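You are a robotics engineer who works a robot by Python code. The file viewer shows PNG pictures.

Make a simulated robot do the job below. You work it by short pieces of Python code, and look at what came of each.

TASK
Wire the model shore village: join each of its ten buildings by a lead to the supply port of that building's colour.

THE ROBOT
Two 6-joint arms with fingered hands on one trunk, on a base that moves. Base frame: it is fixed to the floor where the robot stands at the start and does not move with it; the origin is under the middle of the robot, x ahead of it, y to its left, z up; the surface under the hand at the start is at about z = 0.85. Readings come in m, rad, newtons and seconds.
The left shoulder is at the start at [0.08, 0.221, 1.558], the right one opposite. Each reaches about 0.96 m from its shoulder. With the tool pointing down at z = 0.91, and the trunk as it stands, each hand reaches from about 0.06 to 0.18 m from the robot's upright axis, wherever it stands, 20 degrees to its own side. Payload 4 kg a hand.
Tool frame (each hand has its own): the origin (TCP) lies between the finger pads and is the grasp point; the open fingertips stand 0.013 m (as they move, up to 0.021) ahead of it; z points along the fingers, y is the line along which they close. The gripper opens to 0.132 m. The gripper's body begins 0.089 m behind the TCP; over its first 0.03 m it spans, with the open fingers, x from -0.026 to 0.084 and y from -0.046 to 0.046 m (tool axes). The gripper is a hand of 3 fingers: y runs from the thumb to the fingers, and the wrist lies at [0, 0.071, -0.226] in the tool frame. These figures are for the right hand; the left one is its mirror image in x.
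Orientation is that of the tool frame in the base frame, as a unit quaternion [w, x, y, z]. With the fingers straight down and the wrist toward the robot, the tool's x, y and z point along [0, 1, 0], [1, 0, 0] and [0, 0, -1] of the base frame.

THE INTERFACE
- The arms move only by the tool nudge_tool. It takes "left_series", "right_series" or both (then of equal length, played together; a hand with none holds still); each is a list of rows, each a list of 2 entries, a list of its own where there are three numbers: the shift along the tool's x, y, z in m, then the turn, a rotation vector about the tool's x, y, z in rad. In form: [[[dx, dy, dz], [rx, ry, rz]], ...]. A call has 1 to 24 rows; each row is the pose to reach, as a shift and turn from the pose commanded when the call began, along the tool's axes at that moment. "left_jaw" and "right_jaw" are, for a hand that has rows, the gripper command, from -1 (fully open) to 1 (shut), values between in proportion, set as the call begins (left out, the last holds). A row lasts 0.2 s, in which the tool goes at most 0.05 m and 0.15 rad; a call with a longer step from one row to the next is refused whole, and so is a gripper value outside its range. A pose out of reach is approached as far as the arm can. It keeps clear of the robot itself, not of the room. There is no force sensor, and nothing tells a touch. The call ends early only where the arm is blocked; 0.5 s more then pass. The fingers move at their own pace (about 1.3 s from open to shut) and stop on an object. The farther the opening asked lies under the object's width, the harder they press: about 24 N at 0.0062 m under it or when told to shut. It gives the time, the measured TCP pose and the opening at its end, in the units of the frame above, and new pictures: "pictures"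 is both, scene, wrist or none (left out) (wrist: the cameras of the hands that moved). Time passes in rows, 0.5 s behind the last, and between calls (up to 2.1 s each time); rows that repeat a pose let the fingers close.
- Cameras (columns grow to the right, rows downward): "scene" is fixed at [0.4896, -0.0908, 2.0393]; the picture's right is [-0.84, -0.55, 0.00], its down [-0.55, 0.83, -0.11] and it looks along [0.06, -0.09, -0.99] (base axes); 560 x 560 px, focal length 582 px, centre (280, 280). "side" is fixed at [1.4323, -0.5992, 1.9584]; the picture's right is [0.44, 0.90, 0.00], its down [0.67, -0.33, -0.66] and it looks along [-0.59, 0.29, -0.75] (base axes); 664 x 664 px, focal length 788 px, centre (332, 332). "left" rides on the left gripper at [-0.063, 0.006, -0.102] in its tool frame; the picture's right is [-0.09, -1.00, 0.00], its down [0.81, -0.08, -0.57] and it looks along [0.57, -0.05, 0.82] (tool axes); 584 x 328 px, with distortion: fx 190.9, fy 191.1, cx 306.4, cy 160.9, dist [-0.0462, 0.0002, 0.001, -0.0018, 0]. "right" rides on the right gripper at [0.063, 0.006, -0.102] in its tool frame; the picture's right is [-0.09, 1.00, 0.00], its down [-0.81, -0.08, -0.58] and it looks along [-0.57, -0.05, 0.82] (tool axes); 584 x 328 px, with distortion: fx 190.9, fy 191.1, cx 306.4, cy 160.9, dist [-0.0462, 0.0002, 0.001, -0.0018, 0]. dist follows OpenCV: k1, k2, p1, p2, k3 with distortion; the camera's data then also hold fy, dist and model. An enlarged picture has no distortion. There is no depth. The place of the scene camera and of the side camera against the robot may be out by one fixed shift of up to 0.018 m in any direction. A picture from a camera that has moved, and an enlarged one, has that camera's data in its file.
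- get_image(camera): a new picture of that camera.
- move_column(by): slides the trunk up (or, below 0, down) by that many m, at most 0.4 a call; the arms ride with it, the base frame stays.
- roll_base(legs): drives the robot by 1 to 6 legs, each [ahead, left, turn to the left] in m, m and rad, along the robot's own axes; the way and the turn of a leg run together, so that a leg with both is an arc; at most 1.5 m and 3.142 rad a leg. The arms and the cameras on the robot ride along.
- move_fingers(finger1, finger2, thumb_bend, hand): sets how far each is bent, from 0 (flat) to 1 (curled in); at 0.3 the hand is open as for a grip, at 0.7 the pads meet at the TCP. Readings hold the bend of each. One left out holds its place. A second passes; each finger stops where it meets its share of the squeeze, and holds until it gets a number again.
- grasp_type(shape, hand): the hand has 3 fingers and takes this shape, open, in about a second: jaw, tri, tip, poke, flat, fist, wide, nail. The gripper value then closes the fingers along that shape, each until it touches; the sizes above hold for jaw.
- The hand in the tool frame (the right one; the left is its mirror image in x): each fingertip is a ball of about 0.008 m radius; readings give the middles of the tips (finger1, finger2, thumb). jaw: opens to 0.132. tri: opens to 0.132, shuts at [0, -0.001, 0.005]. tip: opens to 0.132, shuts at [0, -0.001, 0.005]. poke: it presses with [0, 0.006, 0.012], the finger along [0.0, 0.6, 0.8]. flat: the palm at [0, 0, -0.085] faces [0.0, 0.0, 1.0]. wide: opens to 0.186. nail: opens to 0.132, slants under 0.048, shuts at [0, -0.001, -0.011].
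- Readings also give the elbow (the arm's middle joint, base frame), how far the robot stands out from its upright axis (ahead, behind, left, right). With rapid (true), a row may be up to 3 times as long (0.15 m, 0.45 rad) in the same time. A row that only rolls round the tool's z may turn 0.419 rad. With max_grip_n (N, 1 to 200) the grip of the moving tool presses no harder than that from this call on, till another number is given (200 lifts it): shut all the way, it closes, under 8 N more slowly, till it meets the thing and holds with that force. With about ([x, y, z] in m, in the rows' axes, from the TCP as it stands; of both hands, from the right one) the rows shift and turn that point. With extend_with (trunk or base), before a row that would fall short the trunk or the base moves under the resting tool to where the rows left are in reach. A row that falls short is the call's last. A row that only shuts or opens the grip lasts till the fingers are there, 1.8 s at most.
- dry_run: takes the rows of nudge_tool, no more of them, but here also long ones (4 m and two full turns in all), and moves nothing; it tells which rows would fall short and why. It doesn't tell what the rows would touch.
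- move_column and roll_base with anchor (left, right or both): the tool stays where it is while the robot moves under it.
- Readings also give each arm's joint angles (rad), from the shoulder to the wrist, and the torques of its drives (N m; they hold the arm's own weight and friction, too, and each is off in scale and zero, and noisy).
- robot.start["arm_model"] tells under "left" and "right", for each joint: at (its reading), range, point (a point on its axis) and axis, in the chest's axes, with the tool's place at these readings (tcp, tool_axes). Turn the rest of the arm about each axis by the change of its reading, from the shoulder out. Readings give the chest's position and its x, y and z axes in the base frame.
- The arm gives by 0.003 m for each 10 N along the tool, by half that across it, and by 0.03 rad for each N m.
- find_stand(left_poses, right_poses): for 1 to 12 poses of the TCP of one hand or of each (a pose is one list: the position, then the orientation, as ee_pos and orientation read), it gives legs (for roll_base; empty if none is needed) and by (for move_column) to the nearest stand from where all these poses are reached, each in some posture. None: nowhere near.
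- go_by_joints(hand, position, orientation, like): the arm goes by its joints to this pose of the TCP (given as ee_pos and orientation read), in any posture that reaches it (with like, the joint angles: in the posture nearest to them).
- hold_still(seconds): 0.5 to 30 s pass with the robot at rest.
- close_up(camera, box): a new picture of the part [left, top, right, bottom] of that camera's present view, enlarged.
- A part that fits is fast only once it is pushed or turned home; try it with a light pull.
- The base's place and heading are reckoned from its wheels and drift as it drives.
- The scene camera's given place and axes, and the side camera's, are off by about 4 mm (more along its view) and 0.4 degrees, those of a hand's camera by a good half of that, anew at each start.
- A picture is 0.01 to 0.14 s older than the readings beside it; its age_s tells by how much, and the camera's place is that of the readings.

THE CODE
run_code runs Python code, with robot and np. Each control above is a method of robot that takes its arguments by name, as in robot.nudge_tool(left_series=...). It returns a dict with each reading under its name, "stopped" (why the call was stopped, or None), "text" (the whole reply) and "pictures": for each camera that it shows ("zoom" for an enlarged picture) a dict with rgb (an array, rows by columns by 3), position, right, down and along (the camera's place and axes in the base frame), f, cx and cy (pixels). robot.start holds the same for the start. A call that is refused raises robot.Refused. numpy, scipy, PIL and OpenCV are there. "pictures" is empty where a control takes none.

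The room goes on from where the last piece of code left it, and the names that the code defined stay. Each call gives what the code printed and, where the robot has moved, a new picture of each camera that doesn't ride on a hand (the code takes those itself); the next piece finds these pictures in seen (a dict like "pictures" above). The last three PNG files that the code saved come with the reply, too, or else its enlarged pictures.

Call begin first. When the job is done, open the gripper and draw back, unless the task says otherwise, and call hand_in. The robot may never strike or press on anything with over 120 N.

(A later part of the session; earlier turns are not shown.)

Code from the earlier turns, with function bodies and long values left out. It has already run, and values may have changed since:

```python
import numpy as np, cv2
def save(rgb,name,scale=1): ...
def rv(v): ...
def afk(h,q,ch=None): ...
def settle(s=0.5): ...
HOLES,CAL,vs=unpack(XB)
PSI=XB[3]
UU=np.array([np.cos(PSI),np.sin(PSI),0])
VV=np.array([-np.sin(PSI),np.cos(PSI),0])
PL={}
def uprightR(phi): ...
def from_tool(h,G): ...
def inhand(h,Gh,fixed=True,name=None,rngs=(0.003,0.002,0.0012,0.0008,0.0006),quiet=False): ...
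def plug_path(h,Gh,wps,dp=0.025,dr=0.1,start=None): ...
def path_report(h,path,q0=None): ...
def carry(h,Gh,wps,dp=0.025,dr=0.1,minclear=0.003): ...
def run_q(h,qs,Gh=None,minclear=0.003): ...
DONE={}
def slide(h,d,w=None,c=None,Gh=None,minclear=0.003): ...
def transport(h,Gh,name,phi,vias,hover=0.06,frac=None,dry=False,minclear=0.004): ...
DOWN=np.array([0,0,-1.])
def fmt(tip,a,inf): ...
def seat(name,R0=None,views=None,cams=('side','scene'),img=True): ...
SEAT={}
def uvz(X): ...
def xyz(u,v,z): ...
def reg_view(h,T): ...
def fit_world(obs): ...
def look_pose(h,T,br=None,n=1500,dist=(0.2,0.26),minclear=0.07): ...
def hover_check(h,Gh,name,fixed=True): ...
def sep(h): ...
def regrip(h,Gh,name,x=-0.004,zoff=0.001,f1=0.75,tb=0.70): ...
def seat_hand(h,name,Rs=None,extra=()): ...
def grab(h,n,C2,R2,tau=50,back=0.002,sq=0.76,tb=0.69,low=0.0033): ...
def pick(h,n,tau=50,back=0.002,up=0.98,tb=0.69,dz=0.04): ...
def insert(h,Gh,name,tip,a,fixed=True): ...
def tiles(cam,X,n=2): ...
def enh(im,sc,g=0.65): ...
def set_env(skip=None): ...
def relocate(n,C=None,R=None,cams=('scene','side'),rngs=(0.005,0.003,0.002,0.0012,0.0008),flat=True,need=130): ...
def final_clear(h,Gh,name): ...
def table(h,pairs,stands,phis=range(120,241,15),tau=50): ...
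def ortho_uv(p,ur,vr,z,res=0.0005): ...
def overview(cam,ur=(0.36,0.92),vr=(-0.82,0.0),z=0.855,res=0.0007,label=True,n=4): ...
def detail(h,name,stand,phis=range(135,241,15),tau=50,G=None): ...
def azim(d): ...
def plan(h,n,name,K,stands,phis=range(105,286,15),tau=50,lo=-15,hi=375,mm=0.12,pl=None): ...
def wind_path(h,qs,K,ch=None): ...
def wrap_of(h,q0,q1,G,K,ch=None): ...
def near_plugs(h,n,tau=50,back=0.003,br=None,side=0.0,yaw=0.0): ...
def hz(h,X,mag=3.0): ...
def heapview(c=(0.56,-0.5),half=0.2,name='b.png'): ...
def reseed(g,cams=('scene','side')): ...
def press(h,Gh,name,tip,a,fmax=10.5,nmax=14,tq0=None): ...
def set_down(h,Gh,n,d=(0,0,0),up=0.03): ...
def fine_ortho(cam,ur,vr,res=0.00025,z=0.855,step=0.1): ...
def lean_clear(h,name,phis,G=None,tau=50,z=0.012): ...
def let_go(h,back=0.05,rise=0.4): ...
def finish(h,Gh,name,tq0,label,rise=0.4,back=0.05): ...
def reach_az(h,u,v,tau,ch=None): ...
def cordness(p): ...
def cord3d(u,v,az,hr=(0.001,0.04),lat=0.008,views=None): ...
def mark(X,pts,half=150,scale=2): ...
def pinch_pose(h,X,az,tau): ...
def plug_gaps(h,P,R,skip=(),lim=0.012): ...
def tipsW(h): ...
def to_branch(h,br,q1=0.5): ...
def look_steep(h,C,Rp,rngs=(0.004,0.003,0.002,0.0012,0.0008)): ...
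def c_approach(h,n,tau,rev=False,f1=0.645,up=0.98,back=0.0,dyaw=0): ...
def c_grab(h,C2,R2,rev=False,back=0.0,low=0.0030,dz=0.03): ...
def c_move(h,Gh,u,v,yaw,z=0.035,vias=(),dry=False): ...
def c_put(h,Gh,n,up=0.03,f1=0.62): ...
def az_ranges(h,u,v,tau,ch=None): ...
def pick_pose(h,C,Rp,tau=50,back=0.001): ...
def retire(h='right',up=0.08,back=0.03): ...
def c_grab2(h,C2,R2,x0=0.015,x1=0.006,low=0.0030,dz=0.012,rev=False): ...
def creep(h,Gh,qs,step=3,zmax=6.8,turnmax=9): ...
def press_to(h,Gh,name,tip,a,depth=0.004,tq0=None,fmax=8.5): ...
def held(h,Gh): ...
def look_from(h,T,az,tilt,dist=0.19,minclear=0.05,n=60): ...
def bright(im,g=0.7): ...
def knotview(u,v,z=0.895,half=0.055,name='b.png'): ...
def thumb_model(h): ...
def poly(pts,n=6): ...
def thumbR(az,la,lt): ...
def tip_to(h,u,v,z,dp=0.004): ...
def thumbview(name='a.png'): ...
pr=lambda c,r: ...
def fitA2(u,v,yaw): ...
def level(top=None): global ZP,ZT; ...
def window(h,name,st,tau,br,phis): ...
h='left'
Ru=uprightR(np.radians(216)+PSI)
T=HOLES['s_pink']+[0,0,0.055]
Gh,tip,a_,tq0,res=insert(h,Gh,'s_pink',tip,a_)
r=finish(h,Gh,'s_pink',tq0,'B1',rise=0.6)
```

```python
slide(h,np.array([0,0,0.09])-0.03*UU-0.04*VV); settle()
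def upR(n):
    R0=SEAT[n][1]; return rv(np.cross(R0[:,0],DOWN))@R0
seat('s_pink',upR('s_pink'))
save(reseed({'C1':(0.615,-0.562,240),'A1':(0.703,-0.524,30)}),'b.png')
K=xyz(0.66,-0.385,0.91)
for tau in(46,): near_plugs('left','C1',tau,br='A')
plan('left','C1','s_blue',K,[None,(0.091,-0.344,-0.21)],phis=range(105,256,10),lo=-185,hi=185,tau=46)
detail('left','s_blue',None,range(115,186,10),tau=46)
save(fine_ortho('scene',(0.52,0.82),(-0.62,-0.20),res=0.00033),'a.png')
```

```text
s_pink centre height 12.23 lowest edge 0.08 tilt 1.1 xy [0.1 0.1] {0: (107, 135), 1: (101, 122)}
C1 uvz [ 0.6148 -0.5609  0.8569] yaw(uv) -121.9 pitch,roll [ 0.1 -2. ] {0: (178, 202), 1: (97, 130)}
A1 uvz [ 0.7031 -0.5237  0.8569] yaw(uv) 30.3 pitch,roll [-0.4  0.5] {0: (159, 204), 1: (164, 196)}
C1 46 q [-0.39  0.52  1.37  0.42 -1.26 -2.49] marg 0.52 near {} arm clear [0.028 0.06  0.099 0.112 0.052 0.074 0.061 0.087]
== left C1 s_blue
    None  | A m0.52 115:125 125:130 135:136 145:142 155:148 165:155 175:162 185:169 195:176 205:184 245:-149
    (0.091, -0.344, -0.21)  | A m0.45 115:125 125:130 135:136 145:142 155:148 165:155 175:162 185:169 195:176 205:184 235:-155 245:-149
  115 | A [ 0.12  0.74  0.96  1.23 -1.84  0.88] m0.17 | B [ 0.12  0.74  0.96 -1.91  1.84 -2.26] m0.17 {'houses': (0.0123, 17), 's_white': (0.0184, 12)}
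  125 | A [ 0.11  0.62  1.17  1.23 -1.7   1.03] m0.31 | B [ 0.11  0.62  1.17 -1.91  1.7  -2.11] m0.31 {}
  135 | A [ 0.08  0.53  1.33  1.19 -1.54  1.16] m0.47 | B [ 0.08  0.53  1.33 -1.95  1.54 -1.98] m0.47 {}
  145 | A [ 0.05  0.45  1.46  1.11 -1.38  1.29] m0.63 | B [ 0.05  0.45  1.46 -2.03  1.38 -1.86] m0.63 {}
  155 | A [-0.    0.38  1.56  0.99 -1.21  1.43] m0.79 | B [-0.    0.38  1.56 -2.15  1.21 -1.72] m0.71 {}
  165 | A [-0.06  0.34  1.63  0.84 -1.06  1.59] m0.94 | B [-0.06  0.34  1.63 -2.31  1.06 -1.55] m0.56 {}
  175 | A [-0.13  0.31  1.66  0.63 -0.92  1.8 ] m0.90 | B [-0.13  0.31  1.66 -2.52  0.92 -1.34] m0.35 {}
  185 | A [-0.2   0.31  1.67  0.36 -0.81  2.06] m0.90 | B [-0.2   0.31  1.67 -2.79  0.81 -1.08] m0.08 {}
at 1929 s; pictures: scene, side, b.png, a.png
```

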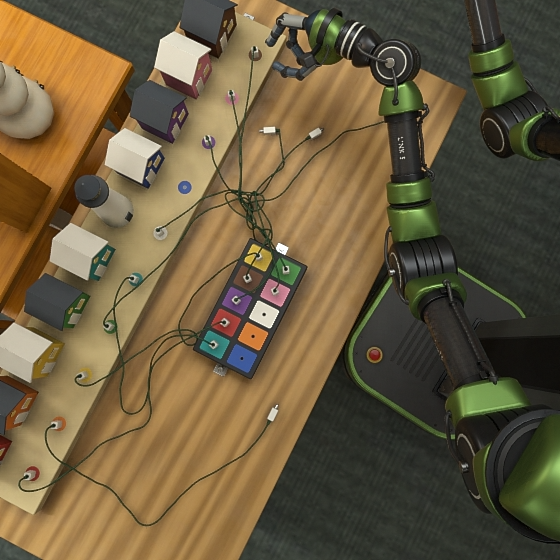

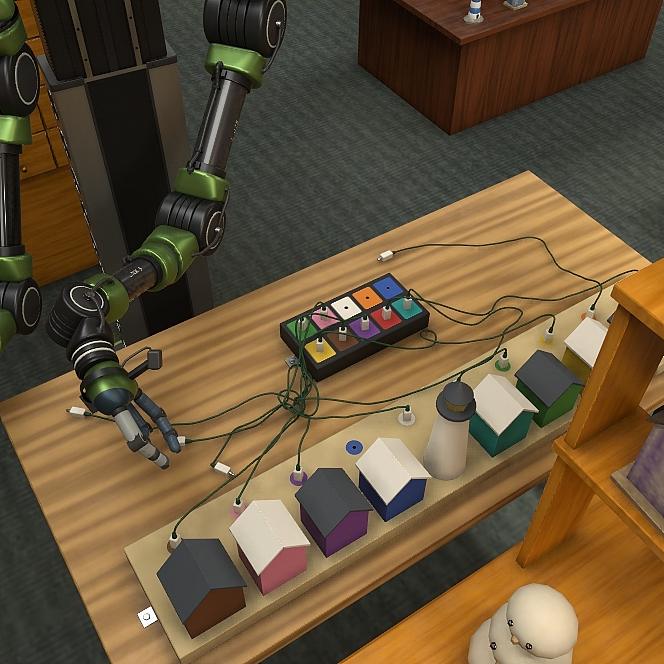

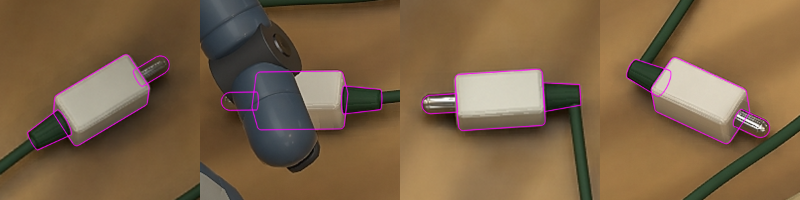

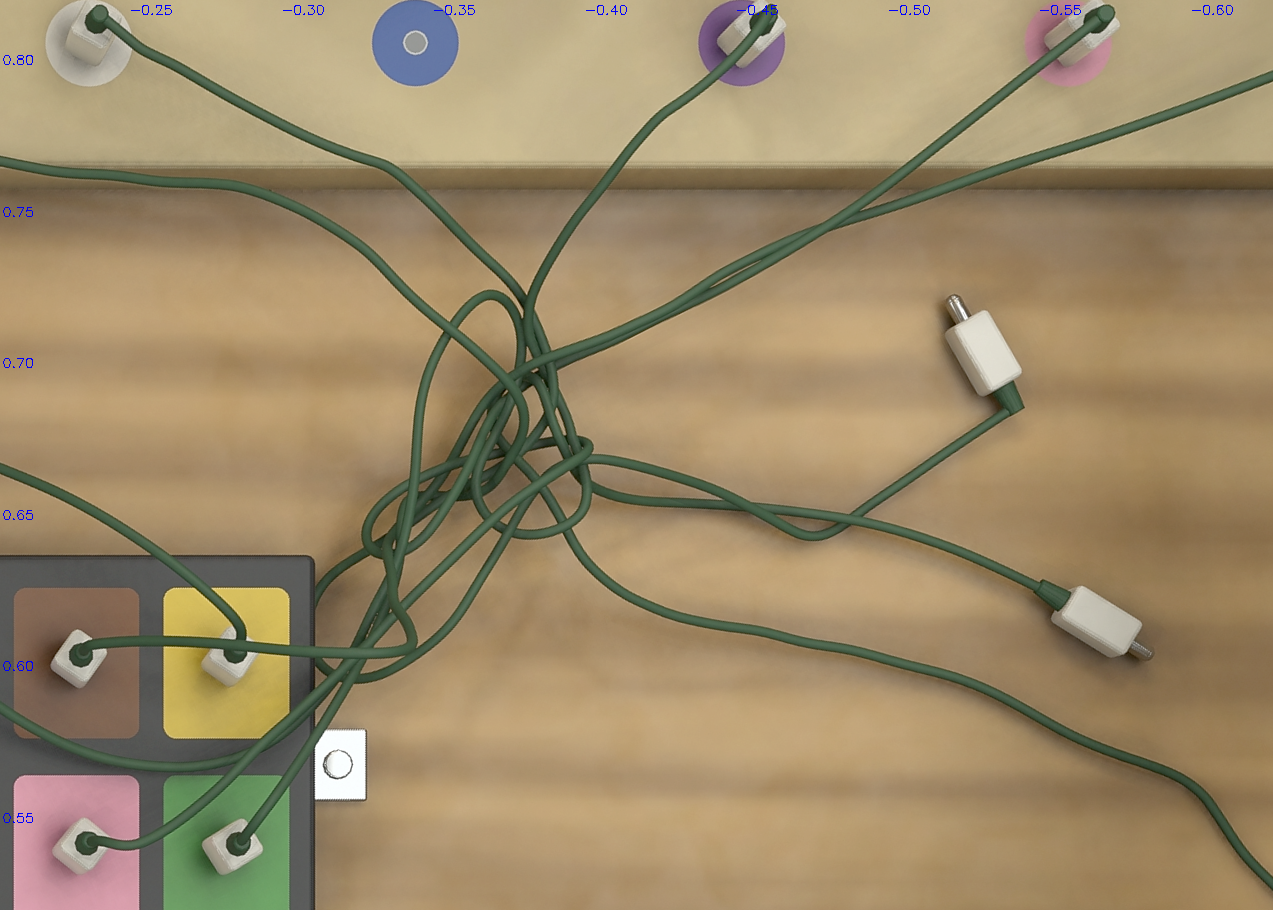

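```python
knotview(0.655,-0.425,0.885,0.055)
```

```text
at 1929 s; pictures: b.png
```

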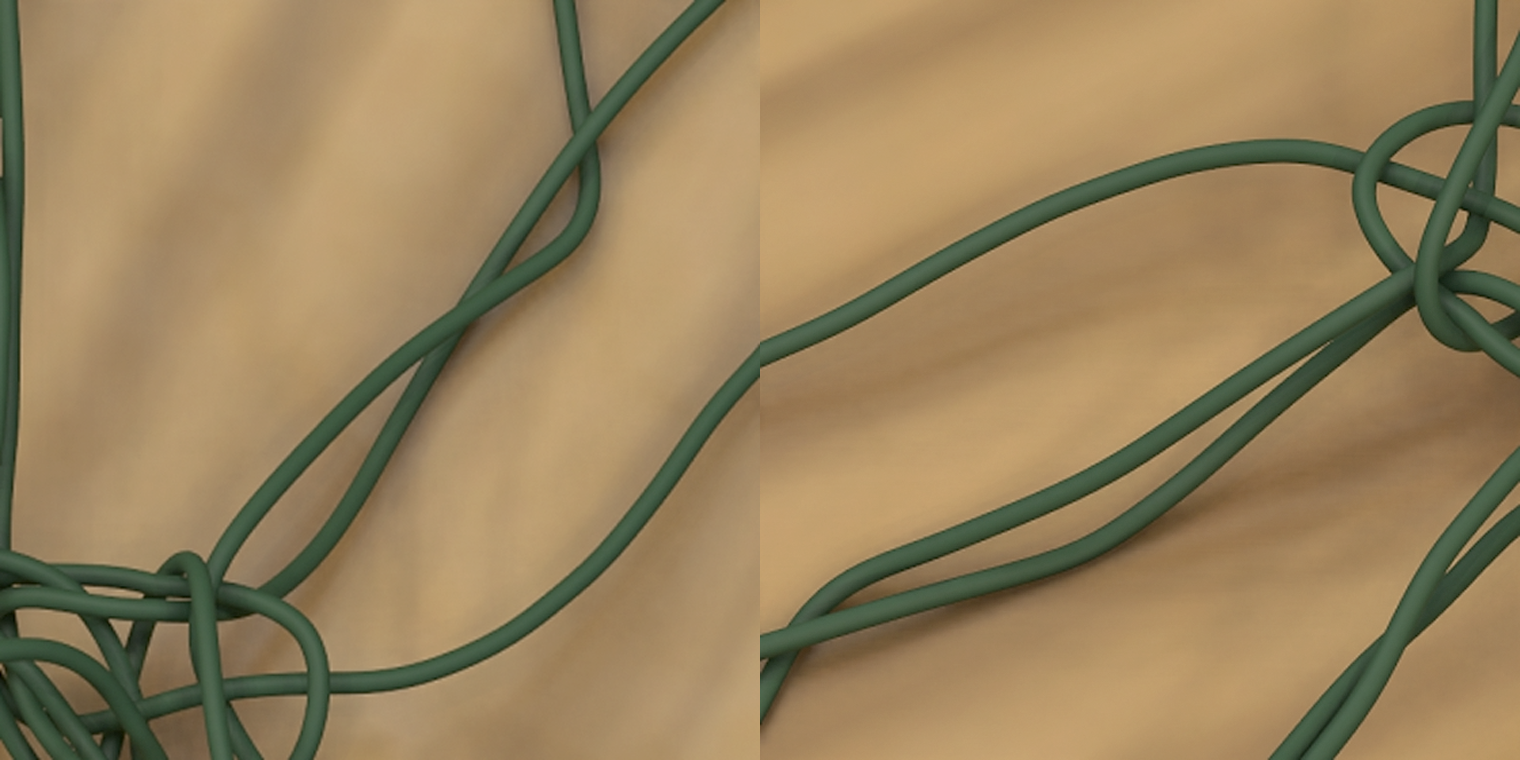

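```python
import inspect
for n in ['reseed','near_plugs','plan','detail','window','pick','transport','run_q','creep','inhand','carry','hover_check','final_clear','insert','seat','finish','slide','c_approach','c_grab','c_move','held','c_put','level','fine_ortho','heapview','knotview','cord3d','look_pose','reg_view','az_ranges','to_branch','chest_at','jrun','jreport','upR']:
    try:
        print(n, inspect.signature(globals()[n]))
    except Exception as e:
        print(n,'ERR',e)
print(DONE.keys())
print({k:(np.round(uvz(v[0]) if False else 0,3)) for k,v in list(PL.items())[:0]})
print(type(PL), list(PL.keys()))
```

```text
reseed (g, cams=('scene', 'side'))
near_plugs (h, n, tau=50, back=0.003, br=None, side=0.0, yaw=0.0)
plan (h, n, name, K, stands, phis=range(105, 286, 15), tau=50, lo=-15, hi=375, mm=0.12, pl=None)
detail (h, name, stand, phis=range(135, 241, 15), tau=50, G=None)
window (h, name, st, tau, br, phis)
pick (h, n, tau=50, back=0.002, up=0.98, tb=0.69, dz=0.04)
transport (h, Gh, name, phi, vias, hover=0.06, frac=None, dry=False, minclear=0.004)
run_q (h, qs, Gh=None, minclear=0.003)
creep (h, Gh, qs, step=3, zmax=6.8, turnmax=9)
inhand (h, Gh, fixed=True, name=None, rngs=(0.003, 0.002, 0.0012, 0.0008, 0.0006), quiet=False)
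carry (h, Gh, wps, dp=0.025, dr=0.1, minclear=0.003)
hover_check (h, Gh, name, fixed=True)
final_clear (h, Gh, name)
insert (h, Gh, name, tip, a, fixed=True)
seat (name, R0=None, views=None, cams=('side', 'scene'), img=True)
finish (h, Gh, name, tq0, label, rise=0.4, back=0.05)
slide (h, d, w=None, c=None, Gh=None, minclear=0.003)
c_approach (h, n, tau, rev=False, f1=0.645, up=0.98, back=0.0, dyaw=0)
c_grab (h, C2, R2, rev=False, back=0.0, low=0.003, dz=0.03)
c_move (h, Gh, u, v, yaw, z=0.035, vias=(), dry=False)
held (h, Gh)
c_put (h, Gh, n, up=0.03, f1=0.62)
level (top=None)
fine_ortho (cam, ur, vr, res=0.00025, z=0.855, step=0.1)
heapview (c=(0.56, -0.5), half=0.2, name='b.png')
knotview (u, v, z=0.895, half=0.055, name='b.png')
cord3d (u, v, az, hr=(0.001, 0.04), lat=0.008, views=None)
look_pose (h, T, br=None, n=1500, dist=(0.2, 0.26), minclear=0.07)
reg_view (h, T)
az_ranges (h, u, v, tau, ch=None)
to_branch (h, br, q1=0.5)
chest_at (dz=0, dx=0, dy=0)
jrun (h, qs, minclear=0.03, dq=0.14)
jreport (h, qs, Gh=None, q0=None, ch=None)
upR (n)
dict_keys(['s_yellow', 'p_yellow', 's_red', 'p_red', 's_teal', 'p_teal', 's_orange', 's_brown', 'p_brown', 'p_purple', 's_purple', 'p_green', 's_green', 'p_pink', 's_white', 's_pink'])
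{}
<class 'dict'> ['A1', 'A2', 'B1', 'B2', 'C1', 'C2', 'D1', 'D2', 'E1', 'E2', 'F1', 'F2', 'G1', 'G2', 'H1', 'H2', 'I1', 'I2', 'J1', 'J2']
at 1929 s; pictures: none, as the robot has not moved
```

```python
heapview((0.62,-0.48),0.22,'b.png')
from PIL import Image
r=robot.get_image(camera='scene'); Image.fromarray(r['pictures']['scene']['rgb']).resize((1120,1120),Image.LANCZOS).save('a.png')
r=robot.get_image(camera='side'); Image.fromarray(r['pictures']['side']['rgb']).resize((1100,1100),Image.LANCZOS).save('c.png')
```

```text
at 1929 s; pictures: b.png, a.png, c.png
```

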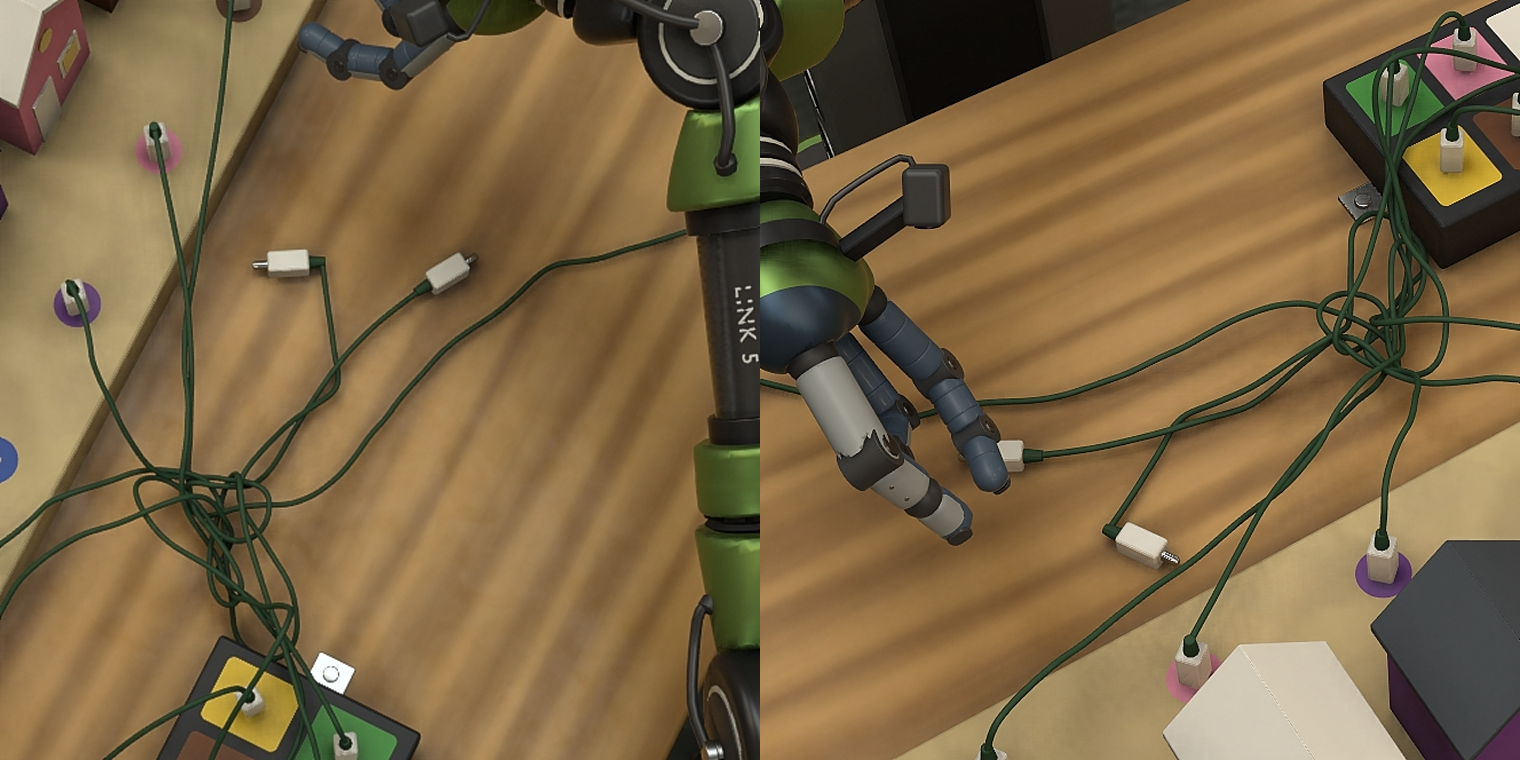

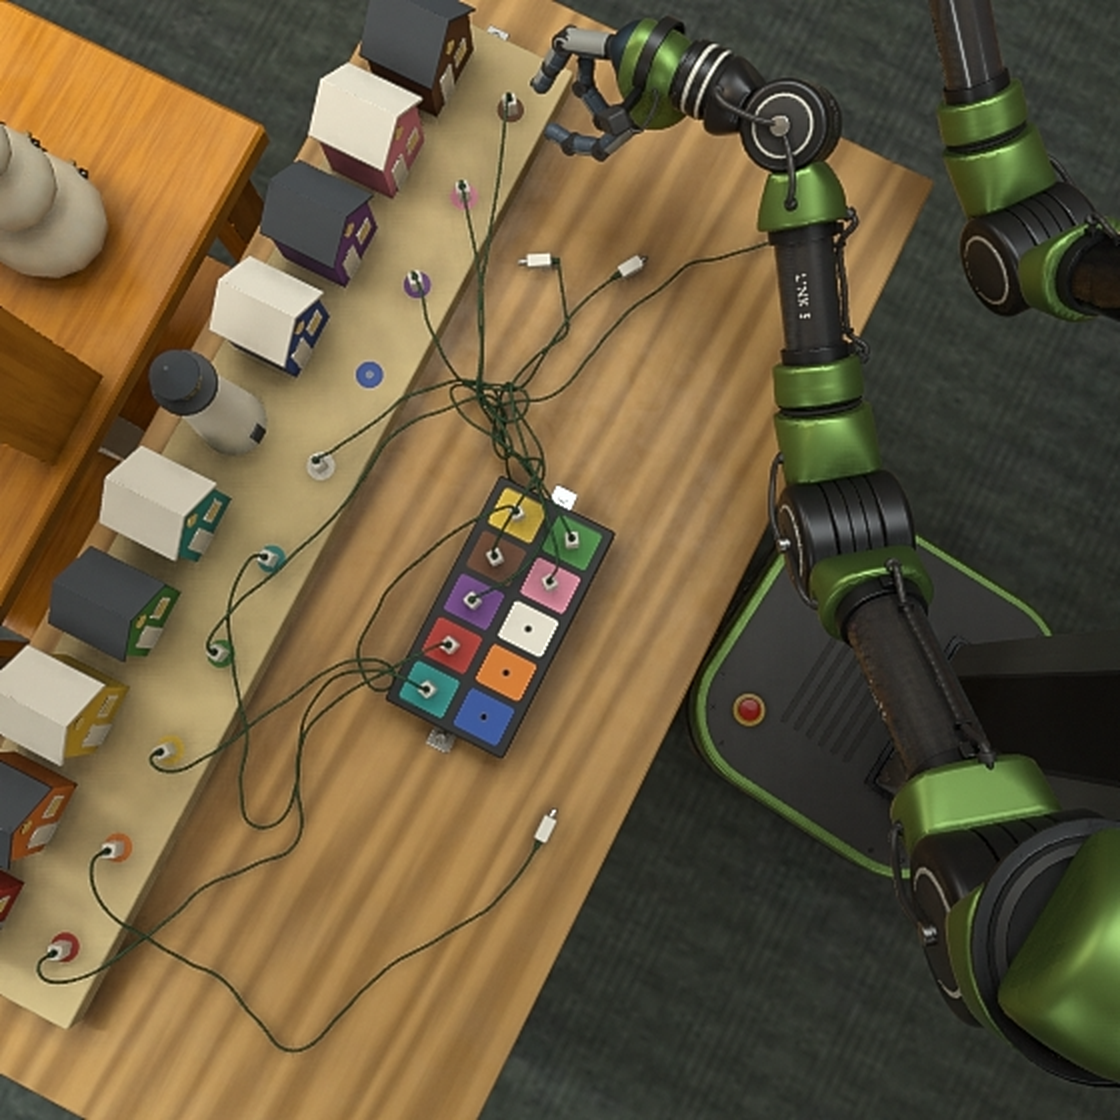

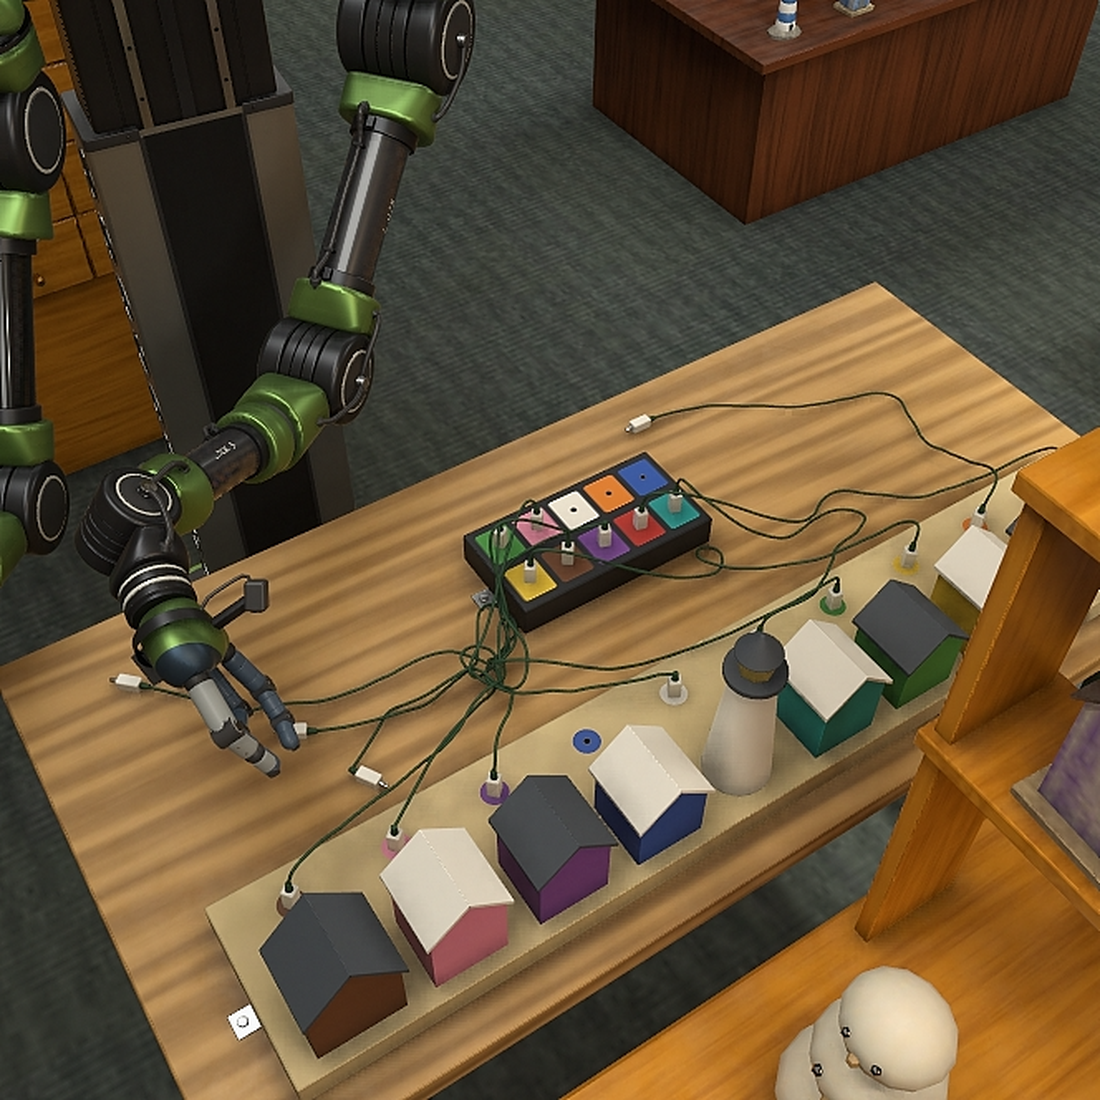

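```python
import glob,re,os
def src(name):
    out=None
    fs=sorted(glob.glob('/workdir/lib*.py'),key=lambda f:int(re.findall(r'(\d+)',os.path.basename(f))[0]))
    for f in fs:
        t=open(f).read()
        m=re.search(r'^def '+name+r'\(.*?(?=^\S)',t+'\nX',flags=re.S|re.M)
        if m:
            # take whole def
            lines=t[m.start():].split('\n'); L=[lines[0]]
            for l in lines[1:]:
                if l and not l[0].isspace(): break
                L.append(l)
            out=(f,'\n'.join(L))
    return out
for n in ['pick','transport','creep','hover_check','insert','finish','plan','detail']:
    s=src(n); co=globals()[n].__code__
    print('#',n,s[0] if s else None,co.co_filename); 
    if s: print(s[1])
```

```text
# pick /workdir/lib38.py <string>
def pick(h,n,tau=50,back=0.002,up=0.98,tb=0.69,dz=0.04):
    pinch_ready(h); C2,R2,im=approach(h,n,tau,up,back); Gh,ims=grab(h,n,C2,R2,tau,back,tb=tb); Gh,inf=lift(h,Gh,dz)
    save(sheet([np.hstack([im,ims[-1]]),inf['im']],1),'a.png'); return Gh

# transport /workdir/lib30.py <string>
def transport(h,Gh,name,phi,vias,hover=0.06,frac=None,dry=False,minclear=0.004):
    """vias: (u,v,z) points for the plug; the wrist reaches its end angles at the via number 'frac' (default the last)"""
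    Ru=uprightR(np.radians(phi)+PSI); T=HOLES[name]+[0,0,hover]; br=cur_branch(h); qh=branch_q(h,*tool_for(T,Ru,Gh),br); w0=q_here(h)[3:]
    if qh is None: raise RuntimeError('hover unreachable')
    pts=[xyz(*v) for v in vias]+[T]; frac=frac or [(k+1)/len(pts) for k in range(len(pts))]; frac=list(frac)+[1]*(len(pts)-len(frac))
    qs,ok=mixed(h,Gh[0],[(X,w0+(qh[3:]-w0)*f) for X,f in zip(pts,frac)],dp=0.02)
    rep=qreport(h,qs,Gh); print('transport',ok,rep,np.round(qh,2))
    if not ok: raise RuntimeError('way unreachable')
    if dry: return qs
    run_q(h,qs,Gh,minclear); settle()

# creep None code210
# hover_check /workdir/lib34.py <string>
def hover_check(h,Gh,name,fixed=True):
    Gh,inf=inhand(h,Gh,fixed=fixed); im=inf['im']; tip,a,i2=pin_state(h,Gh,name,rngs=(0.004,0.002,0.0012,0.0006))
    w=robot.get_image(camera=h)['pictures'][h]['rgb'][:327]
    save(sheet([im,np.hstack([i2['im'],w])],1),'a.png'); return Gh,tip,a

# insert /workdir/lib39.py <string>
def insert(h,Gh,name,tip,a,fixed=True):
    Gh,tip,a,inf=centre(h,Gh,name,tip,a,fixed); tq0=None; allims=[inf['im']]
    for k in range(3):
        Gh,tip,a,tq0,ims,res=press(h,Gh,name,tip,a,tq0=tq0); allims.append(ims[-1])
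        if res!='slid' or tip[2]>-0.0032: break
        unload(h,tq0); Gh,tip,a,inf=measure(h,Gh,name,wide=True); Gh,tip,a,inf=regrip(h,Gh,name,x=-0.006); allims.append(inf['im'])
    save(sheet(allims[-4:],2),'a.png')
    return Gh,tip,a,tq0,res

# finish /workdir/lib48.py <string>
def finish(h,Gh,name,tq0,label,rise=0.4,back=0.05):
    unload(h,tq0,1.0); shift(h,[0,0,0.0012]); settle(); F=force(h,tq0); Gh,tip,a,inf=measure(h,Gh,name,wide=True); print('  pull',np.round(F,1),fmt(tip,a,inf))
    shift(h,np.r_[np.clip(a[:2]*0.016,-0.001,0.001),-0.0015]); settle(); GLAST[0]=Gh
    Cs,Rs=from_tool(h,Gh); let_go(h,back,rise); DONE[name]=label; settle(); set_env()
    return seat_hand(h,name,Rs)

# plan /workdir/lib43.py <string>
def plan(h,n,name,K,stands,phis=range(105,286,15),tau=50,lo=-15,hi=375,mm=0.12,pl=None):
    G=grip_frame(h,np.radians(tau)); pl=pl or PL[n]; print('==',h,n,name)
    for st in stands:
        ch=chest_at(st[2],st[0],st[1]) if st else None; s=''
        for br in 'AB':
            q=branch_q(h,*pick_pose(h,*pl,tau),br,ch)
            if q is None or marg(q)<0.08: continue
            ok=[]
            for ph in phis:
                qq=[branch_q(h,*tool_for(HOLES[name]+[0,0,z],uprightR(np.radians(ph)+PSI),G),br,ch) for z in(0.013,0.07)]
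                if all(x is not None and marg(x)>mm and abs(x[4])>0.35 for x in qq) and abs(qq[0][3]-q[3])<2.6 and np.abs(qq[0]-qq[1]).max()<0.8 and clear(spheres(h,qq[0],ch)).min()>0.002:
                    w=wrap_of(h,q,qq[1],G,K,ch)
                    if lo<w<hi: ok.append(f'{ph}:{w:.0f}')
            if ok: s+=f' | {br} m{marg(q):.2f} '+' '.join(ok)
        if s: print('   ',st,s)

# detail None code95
at 1929 s; pictures: none, as the robot has not moved
```

```python
h='left'
reseed({'C1':(0.615,-0.561,-122),'A1':(0.703,-0.524,30)})
print(near_plugs(h,'C1',46))
K=xyz(0.66,-0.385,0.91)
plan(h,'C1','s_blue',K,[None],phis=range(115,200,10),tau=46)
detail(h,'s_blue',None,range(115,200,10),tau=46)
for n in ['wrap_of','approach','grab','lift','mixed']:
    s=src(n); print(s[1] if s else n+' none')
```

```text
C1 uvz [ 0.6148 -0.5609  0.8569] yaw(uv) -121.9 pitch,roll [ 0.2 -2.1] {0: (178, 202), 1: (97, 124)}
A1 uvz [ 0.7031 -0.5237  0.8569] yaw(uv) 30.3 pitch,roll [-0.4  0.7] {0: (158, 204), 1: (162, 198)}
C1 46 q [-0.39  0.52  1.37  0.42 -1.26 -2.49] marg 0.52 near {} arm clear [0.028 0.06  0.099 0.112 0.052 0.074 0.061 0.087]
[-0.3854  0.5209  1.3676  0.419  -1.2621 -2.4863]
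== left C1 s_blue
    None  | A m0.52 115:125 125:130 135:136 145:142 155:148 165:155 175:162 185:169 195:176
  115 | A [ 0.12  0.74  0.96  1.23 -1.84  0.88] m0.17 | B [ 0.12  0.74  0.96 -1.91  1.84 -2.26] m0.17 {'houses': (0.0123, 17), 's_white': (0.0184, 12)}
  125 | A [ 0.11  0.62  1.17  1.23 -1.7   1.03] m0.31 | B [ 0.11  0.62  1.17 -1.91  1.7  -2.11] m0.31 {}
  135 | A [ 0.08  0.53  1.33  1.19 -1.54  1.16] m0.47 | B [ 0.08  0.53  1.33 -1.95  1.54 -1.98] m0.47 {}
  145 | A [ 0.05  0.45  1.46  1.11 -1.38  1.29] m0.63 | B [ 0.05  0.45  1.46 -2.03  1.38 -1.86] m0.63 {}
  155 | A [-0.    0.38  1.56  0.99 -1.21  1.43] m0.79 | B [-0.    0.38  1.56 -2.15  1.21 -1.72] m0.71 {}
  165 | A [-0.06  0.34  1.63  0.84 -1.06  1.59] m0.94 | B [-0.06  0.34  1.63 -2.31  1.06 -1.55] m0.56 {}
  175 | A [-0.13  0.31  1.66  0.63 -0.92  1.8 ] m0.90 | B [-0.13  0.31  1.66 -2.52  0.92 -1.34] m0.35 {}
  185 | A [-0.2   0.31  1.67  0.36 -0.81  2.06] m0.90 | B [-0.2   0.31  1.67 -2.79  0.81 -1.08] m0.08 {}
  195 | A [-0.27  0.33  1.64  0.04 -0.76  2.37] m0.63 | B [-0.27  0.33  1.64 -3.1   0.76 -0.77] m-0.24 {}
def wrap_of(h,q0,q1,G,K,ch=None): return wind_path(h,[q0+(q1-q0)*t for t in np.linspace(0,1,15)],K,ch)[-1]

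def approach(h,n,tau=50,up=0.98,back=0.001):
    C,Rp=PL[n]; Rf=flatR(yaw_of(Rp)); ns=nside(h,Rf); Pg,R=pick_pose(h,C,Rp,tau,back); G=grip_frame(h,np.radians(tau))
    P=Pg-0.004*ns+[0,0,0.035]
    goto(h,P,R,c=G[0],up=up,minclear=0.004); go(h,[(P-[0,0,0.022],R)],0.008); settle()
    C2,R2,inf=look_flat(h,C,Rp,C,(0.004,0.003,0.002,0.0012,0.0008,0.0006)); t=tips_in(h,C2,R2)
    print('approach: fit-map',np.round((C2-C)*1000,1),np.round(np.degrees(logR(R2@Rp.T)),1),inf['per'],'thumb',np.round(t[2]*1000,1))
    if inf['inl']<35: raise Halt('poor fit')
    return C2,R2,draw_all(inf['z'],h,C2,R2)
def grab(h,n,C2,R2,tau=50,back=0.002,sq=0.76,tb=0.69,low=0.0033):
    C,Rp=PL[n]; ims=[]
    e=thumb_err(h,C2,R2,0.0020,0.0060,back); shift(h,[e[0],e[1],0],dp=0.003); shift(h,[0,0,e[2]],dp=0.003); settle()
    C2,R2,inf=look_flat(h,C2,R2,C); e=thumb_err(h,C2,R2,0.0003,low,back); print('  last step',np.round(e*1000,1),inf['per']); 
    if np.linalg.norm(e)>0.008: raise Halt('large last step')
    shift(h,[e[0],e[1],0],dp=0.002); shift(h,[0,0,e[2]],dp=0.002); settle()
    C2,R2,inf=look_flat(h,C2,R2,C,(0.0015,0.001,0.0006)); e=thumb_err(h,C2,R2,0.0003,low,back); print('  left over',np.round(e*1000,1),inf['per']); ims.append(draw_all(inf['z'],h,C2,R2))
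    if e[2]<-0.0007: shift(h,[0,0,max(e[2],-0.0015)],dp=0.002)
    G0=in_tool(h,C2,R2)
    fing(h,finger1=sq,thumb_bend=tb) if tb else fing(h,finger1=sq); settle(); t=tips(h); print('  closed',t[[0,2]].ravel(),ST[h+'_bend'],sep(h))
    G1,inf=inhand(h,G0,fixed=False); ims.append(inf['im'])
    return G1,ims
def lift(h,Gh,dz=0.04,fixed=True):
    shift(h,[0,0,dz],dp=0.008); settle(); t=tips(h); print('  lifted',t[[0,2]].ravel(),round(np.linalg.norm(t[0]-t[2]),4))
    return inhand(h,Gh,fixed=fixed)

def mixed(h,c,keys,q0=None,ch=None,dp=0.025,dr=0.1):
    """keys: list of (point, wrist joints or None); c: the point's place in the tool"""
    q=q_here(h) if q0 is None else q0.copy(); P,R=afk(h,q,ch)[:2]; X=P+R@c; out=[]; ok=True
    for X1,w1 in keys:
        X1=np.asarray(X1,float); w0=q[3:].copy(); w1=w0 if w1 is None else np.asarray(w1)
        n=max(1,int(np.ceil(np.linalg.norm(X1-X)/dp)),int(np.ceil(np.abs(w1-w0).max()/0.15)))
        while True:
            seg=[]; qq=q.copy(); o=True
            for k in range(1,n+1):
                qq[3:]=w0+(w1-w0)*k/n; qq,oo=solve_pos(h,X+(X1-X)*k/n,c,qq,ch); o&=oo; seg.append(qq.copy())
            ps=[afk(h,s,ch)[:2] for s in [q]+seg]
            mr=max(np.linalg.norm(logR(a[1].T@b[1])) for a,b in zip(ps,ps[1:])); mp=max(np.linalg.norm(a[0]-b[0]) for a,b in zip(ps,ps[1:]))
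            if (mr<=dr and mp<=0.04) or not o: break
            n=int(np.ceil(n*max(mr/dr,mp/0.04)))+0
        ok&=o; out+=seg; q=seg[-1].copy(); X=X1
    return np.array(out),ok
at 1929 s; pictures: 4540_zoom.png, 4541_zoom.png, 4542_zoom.png
```

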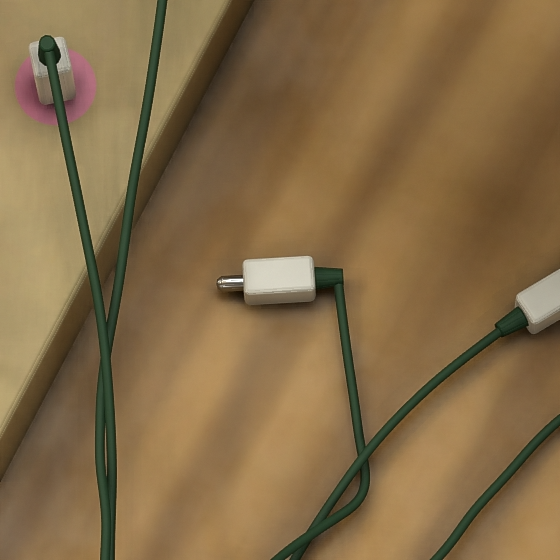

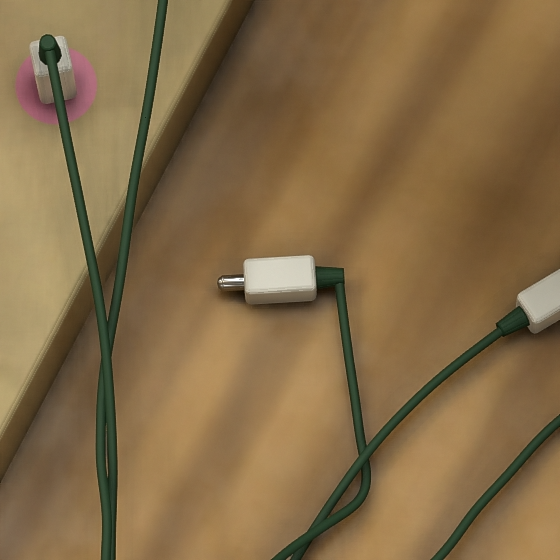

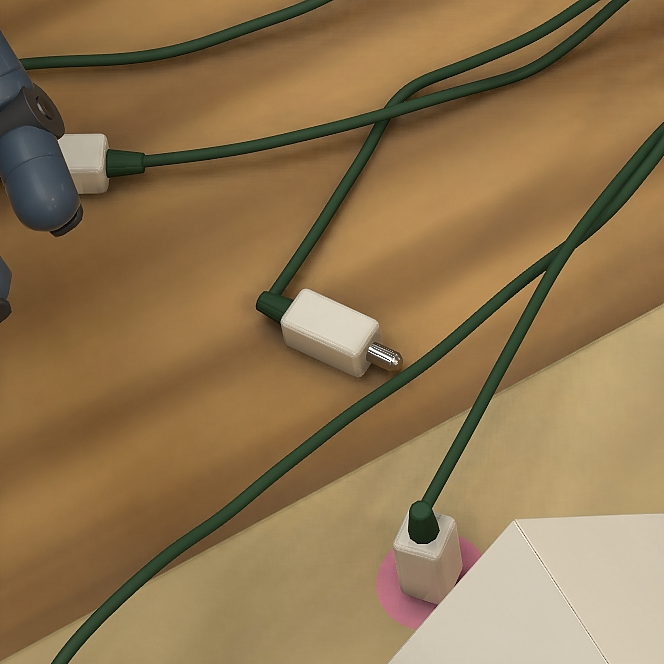

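```python
Gh=pick(h,'C1',tau=46,back=0.004,up=1.03,dz=0.05)
```

```text
approach: fit-map [-0.1  0.7  0.1] [-1.  -0.2 -0.1] {0: (123, 149)} thumb [-1.1 18.3 15.2]
  last step [-2.6  0.8 -2.8] {0: (114, 141)}
  left over [-1.   0.3 -1.4] {0: (114, 138)}
  closed [-0.0119  0.0097  0.0021 -0.0002 -0.0124  0.0028] [0.71, 1.0, 0.66] 0.025
inhand [-6.1 -0.4  8.4] turn vs last [ 0.6  0.3 -8.3] tips [ -3.6 -12.2   3.8] [-5.4 12.8  4.2] {0: (74, 104)} O [0. 0. 0.] axis [-0.534 -0.845  0.014]
  lifted [-0.0119  0.0097  0.0021 -0.0002 -0.0124  0.0028] 0.025
inhand [-5.8 -0.6  9. ] turn vs last [ 0.8 -0.   0.6] tips [ -4.3 -12.4   4.2] [-5.9 12.5  4.2] {0: (81, 103), 1: (24, 24), 2: (75, 86)} O [-0.2 -1.1 -0.8] axis [-0.526 -0.851  0.015]
at 1949 s; pictures: scene, side, a.png
```

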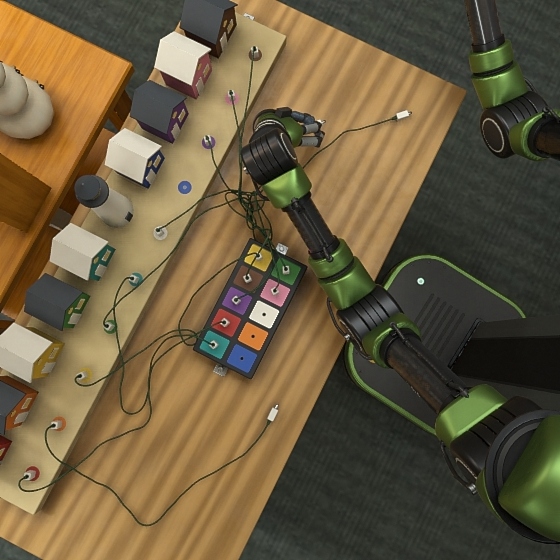

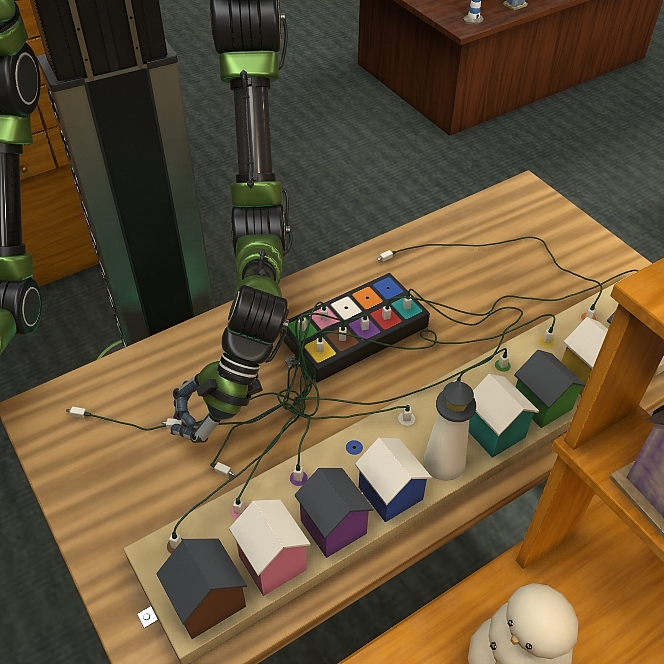

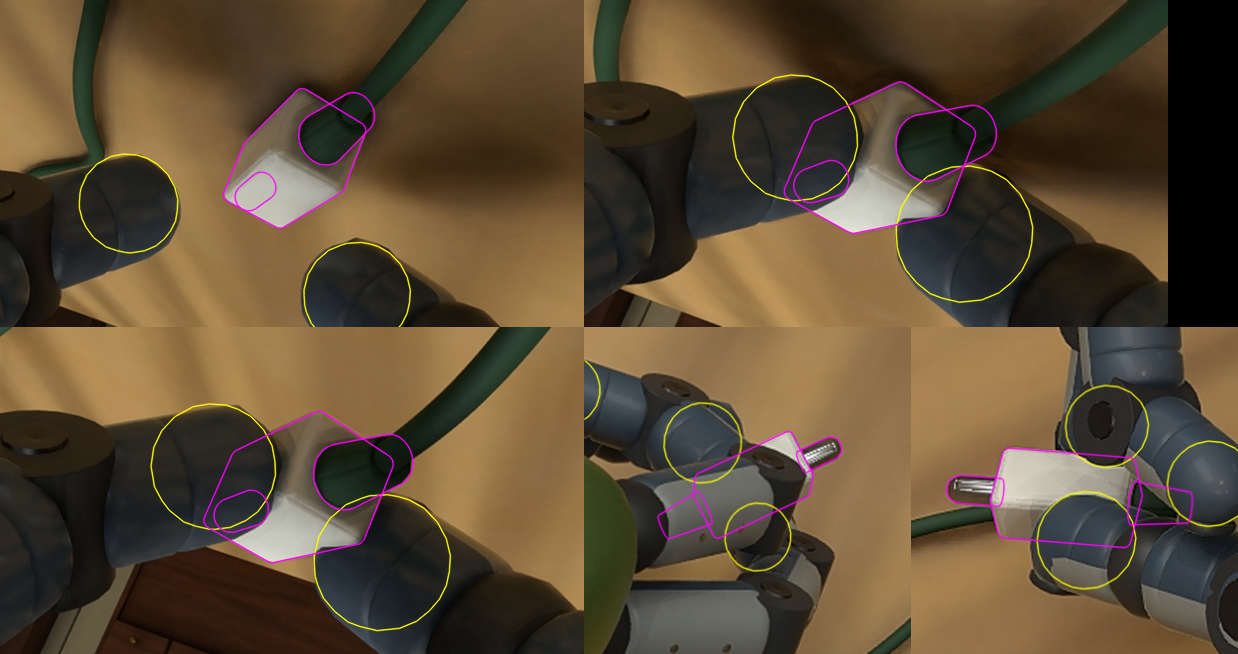

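```python
phi=140
qs=transport(h,Gh,'s_blue',phi,[(0.655,-0.535,0.94),(0.70,-0.495,0.975),(0.745,-0.43,0.985),(0.78,-0.365,0.975)],frac=[0.1,0.35,0.7,1.0],hover=0.055,dry=True)
print(len(qs))
for k in range(0,len(qs),3):
    P,R=afk(h,qs[k])[:2]; print(k,np.round(uvz(P+R@Gh[0]),3),np.round(qs[k],2))
print(np.round(wind_path(h,qs,K,None))[::3])
```

```text
transport True {'n': 48, 'margin': 0.506, 'clear': (0.0308, 'table', 18), 'plug': 0.0325, 'armarm': 0.289, 'minq5': 1.39} [ 0.1   0.52  1.45  1.24 -1.5   1.35]
48
0 [ 0.623 -0.554  0.914] [-0.36  0.55  1.47  0.42 -1.39 -2.35]
3 [ 0.647 -0.54   0.934] [-0.28  0.55  1.47  0.47 -1.4  -2.13]
6 [ 0.662 -0.528  0.946] [-0.23  0.52  1.48  0.52 -1.4  -1.89]
9 [ 0.674 -0.518  0.955] [-0.19  0.49  1.5   0.57 -1.41 -1.66]
12 [ 0.685 -0.508  0.963] [-0.16  0.45  1.53  0.62 -1.42 -1.42]
15 [ 0.696 -0.498  0.972] [-0.14  0.41  1.56  0.68 -1.42 -1.18]
18 [ 0.706 -0.486  0.976] [-0.12  0.37  1.59  0.73 -1.43 -0.93]
21 [ 0.715 -0.473  0.978] [-0.11  0.34  1.63  0.79 -1.44 -0.66]
24 [ 0.724 -0.46   0.98 ] [-0.1   0.31  1.66  0.85 -1.45 -0.4 ]
27 [ 0.733 -0.447  0.982] [-0.1   0.3   1.69  0.91 -1.46 -0.13]
30 [ 0.742 -0.434  0.984] [-0.08  0.31  1.71  0.97 -1.46  0.13]
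33 [ 0.75  -0.42   0.983] [-0.07  0.32  1.72  1.02 -1.47  0.39]
36 [ 0.758 -0.405  0.981] [-0.04  0.35  1.71  1.08 -1.48  0.65]
39 [ 0.767 -0.39   0.979] [-0.01  0.39  1.68  1.14 -1.49  0.92]
42 [ 0.775 -0.375  0.977] [ 0.02  0.45  1.63  1.2  -1.5   1.18]
45 [ 0.786 -0.354  0.963] [ 0.06  0.5   1.53  1.24 -1.5   1.35]
[-10.  -3.   6.  16.  27.  39.  53.  68.  82.  93. 104. 113. 121. 130. 139. 145.]
at 1949 s; pictures: none, as the robot has not moved
```

```python
run_q(h,qs[:25],Gh); settle()
Gh,inf=inhand(h,Gh); save(inf['im'],'a.png')
heapview((0.68,-0.44),0.16,'b.png')
```

```text
inhand [-6.7 -0.5  7.7] turn vs last [-0.3  1.   0.2] tips [ -2.9 -11.8   3.7] [-4.5 13.2  3.9] {0: (71, 99), 1: (125, 160), 2: (96, 139)} O [ 1.7 -1.4  0.5] axis [ 0.989 -0.097  0.109]
at 1955 s; pictures: scene, side, a.png, b.png
```

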